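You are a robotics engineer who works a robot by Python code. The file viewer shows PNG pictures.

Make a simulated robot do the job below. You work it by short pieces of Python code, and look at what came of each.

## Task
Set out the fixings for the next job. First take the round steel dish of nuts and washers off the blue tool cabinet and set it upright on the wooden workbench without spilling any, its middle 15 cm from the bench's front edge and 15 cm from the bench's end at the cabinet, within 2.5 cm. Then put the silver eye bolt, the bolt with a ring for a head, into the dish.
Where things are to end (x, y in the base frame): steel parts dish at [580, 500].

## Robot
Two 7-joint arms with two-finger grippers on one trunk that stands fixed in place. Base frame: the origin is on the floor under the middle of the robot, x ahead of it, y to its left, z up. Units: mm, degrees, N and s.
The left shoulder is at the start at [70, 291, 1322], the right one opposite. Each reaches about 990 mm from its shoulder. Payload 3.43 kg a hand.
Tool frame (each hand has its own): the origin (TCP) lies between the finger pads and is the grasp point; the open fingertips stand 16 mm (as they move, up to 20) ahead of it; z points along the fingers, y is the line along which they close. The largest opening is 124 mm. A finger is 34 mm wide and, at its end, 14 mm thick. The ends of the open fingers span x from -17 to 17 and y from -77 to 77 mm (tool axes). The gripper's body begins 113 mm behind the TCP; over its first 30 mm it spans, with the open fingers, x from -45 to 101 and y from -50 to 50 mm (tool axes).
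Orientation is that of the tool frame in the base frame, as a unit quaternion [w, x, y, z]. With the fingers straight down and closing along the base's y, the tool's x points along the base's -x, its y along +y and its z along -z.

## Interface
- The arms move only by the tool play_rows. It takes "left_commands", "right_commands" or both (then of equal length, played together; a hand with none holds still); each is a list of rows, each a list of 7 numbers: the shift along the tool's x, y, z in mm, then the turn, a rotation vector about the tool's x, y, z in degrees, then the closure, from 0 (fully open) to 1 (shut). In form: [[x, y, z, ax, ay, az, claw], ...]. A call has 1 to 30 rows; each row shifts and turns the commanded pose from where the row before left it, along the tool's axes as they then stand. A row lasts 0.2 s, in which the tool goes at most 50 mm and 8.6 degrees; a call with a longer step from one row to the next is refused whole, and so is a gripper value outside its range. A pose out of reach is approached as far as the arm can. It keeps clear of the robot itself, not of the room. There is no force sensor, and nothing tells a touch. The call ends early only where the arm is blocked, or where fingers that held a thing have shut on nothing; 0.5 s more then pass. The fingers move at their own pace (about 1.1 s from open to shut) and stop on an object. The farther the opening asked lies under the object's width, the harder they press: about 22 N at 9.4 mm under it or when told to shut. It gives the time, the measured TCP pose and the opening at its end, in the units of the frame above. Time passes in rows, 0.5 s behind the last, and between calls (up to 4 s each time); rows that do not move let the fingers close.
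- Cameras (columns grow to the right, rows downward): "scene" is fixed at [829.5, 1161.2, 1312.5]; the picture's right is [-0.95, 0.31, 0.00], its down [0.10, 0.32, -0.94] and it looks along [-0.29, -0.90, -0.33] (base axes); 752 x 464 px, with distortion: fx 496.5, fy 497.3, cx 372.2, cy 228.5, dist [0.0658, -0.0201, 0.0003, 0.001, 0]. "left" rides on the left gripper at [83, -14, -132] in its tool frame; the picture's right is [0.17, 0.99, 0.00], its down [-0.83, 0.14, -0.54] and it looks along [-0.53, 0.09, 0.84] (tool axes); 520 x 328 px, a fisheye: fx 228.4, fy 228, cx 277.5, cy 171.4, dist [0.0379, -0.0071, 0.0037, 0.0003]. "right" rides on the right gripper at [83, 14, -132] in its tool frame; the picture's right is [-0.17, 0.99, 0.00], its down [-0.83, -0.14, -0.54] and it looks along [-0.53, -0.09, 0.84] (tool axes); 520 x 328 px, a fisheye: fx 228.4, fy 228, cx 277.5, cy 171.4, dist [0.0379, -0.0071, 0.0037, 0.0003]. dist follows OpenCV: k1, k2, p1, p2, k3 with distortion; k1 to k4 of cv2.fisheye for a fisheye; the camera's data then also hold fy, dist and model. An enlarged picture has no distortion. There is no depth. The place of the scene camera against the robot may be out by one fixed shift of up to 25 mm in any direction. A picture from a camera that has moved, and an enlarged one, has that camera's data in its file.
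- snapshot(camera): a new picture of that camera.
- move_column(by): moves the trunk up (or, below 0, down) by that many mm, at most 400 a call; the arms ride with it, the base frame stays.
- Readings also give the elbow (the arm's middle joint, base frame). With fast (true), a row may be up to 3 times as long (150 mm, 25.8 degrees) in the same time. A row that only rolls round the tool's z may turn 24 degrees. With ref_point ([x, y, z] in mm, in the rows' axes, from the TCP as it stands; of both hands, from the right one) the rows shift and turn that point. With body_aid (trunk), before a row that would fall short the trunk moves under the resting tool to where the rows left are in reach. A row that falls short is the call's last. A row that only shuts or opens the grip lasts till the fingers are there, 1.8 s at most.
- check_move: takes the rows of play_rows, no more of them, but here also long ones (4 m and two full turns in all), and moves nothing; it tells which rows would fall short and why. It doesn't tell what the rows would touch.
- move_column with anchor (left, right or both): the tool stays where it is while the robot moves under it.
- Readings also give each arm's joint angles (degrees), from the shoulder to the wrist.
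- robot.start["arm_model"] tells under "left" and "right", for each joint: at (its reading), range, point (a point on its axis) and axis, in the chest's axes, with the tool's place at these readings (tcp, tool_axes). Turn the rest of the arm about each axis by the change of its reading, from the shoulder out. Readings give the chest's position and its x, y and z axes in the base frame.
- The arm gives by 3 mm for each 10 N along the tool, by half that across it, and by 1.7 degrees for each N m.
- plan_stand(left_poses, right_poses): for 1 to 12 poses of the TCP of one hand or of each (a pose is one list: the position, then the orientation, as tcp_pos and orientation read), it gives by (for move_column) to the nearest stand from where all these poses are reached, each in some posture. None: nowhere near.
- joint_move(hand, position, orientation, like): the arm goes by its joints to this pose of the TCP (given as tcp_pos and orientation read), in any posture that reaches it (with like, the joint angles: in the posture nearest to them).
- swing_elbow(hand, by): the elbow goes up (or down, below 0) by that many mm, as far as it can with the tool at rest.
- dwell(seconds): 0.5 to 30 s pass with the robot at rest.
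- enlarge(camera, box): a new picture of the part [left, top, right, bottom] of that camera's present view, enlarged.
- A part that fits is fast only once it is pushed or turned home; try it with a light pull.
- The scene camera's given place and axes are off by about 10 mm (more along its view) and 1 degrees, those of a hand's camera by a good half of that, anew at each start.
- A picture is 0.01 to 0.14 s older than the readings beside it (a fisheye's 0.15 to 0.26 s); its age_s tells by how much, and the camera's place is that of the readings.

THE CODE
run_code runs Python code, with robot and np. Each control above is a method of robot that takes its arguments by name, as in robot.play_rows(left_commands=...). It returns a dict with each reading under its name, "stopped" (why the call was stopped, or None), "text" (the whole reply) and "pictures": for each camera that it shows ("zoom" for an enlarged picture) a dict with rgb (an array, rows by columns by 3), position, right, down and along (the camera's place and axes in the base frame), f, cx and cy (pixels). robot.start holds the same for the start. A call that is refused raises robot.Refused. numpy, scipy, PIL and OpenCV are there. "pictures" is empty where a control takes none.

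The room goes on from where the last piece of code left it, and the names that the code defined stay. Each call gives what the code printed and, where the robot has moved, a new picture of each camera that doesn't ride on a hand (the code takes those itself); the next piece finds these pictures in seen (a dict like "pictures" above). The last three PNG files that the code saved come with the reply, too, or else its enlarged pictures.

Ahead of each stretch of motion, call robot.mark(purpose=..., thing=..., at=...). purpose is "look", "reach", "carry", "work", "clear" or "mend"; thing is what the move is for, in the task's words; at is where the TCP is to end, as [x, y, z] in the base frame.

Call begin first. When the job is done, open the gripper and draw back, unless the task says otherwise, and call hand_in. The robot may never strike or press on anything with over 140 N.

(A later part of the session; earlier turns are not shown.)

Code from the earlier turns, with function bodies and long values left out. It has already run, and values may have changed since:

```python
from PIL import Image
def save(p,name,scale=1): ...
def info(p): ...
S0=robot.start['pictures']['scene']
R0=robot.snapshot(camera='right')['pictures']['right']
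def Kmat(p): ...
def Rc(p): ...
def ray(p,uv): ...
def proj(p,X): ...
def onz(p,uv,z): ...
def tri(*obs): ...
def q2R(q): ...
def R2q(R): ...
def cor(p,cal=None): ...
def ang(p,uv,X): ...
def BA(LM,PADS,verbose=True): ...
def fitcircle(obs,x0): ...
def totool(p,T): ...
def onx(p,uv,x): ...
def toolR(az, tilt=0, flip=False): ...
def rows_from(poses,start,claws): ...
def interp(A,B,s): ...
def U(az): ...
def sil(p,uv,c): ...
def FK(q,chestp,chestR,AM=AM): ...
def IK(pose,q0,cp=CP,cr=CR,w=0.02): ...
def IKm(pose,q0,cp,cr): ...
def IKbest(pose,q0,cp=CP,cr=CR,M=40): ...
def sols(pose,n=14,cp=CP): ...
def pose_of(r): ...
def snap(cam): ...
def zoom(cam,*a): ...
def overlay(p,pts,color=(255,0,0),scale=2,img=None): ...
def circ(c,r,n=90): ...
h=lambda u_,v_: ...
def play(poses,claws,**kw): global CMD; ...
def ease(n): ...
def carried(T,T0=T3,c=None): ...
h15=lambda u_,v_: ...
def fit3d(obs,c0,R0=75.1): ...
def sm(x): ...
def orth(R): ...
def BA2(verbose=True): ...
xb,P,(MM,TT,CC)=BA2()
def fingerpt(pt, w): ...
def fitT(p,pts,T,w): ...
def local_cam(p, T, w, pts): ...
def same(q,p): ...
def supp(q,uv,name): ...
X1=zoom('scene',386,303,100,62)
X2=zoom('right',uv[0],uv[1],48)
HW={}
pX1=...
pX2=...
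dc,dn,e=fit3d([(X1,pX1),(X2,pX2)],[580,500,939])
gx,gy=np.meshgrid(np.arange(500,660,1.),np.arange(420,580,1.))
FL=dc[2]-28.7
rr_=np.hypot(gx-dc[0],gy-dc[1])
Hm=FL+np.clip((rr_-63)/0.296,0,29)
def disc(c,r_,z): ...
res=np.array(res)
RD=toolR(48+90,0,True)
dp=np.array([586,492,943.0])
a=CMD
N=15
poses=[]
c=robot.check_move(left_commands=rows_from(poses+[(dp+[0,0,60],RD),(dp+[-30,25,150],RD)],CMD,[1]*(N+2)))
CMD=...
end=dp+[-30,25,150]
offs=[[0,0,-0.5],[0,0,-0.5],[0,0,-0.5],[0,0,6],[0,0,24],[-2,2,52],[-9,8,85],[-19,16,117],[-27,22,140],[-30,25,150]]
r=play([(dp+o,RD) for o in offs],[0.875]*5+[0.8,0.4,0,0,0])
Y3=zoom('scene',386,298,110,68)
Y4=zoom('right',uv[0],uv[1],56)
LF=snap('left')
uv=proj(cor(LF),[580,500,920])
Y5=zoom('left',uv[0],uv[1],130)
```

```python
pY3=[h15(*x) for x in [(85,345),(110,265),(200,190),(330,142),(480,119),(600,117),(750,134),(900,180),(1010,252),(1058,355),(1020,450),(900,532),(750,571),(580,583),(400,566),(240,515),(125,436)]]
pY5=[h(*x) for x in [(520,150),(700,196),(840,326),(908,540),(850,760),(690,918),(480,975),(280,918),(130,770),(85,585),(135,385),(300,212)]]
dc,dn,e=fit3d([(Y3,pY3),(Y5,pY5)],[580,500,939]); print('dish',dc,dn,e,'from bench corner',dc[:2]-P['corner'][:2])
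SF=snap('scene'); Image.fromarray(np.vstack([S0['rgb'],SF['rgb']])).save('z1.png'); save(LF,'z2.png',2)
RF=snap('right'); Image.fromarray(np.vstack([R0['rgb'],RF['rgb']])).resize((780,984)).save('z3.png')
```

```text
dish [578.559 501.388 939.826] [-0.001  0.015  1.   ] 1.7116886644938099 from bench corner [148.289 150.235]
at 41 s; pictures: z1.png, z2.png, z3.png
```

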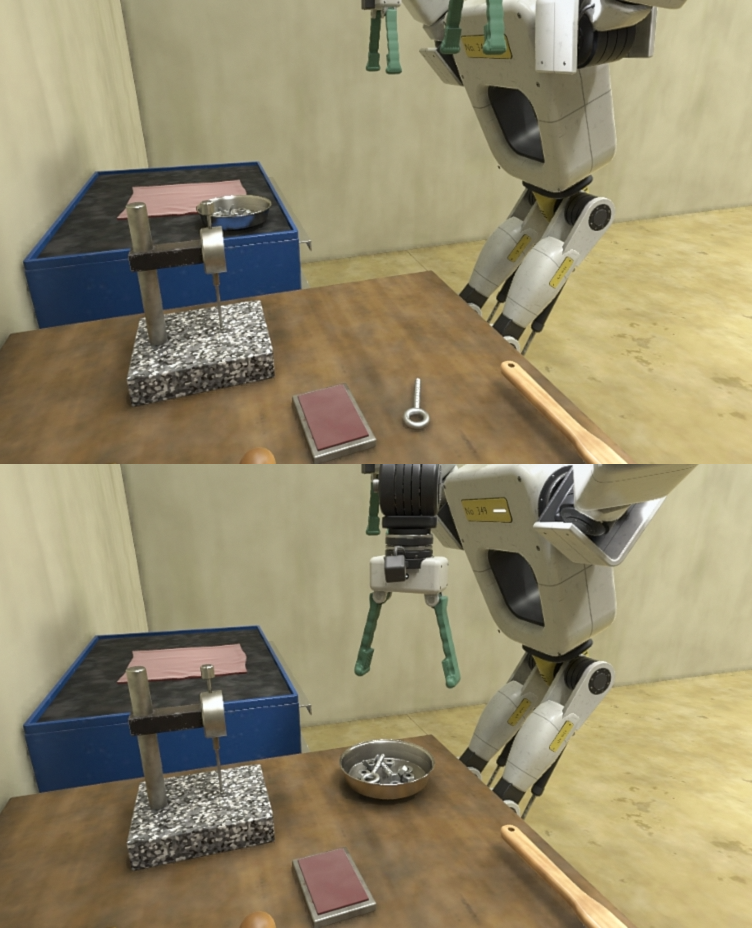

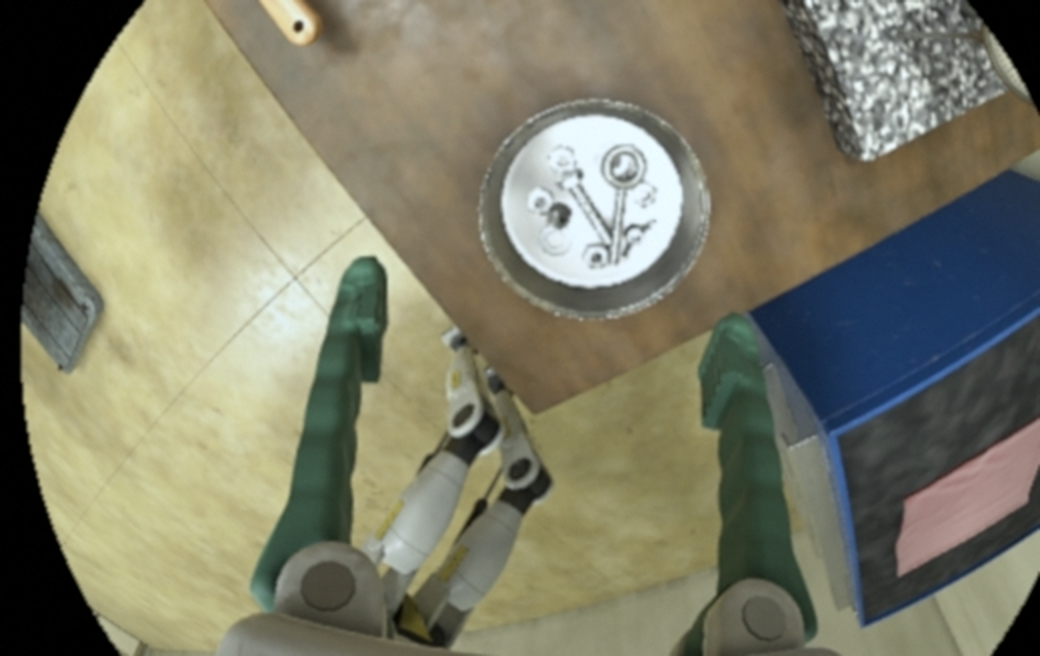

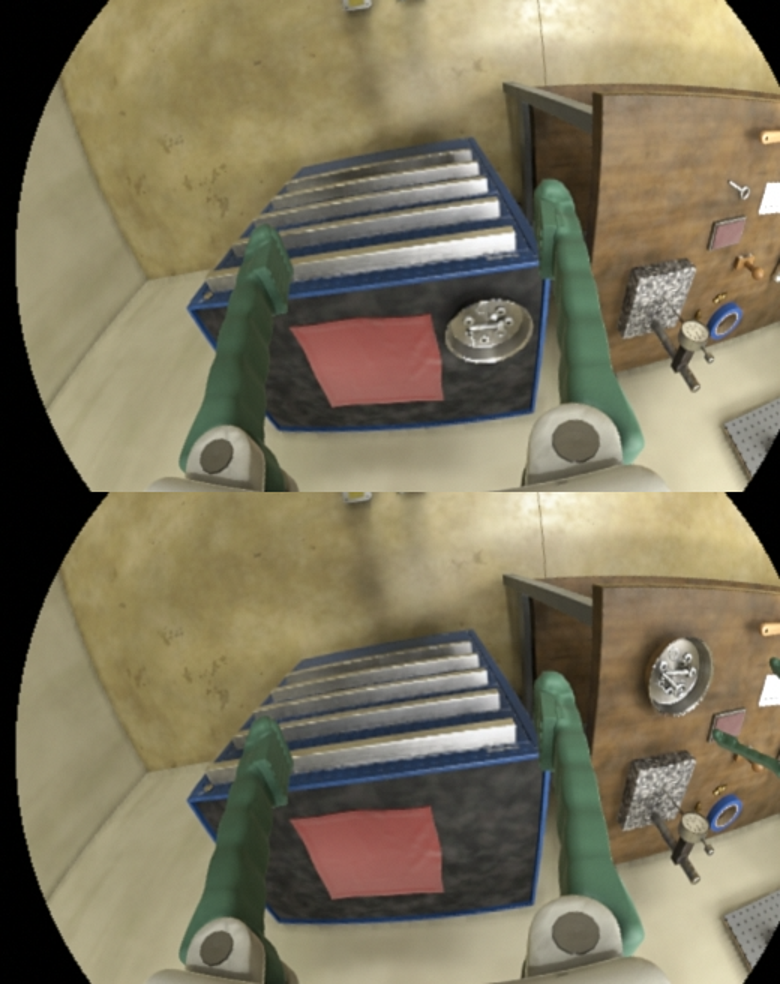

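Request:
hand_in()

```text
Handed in.
```

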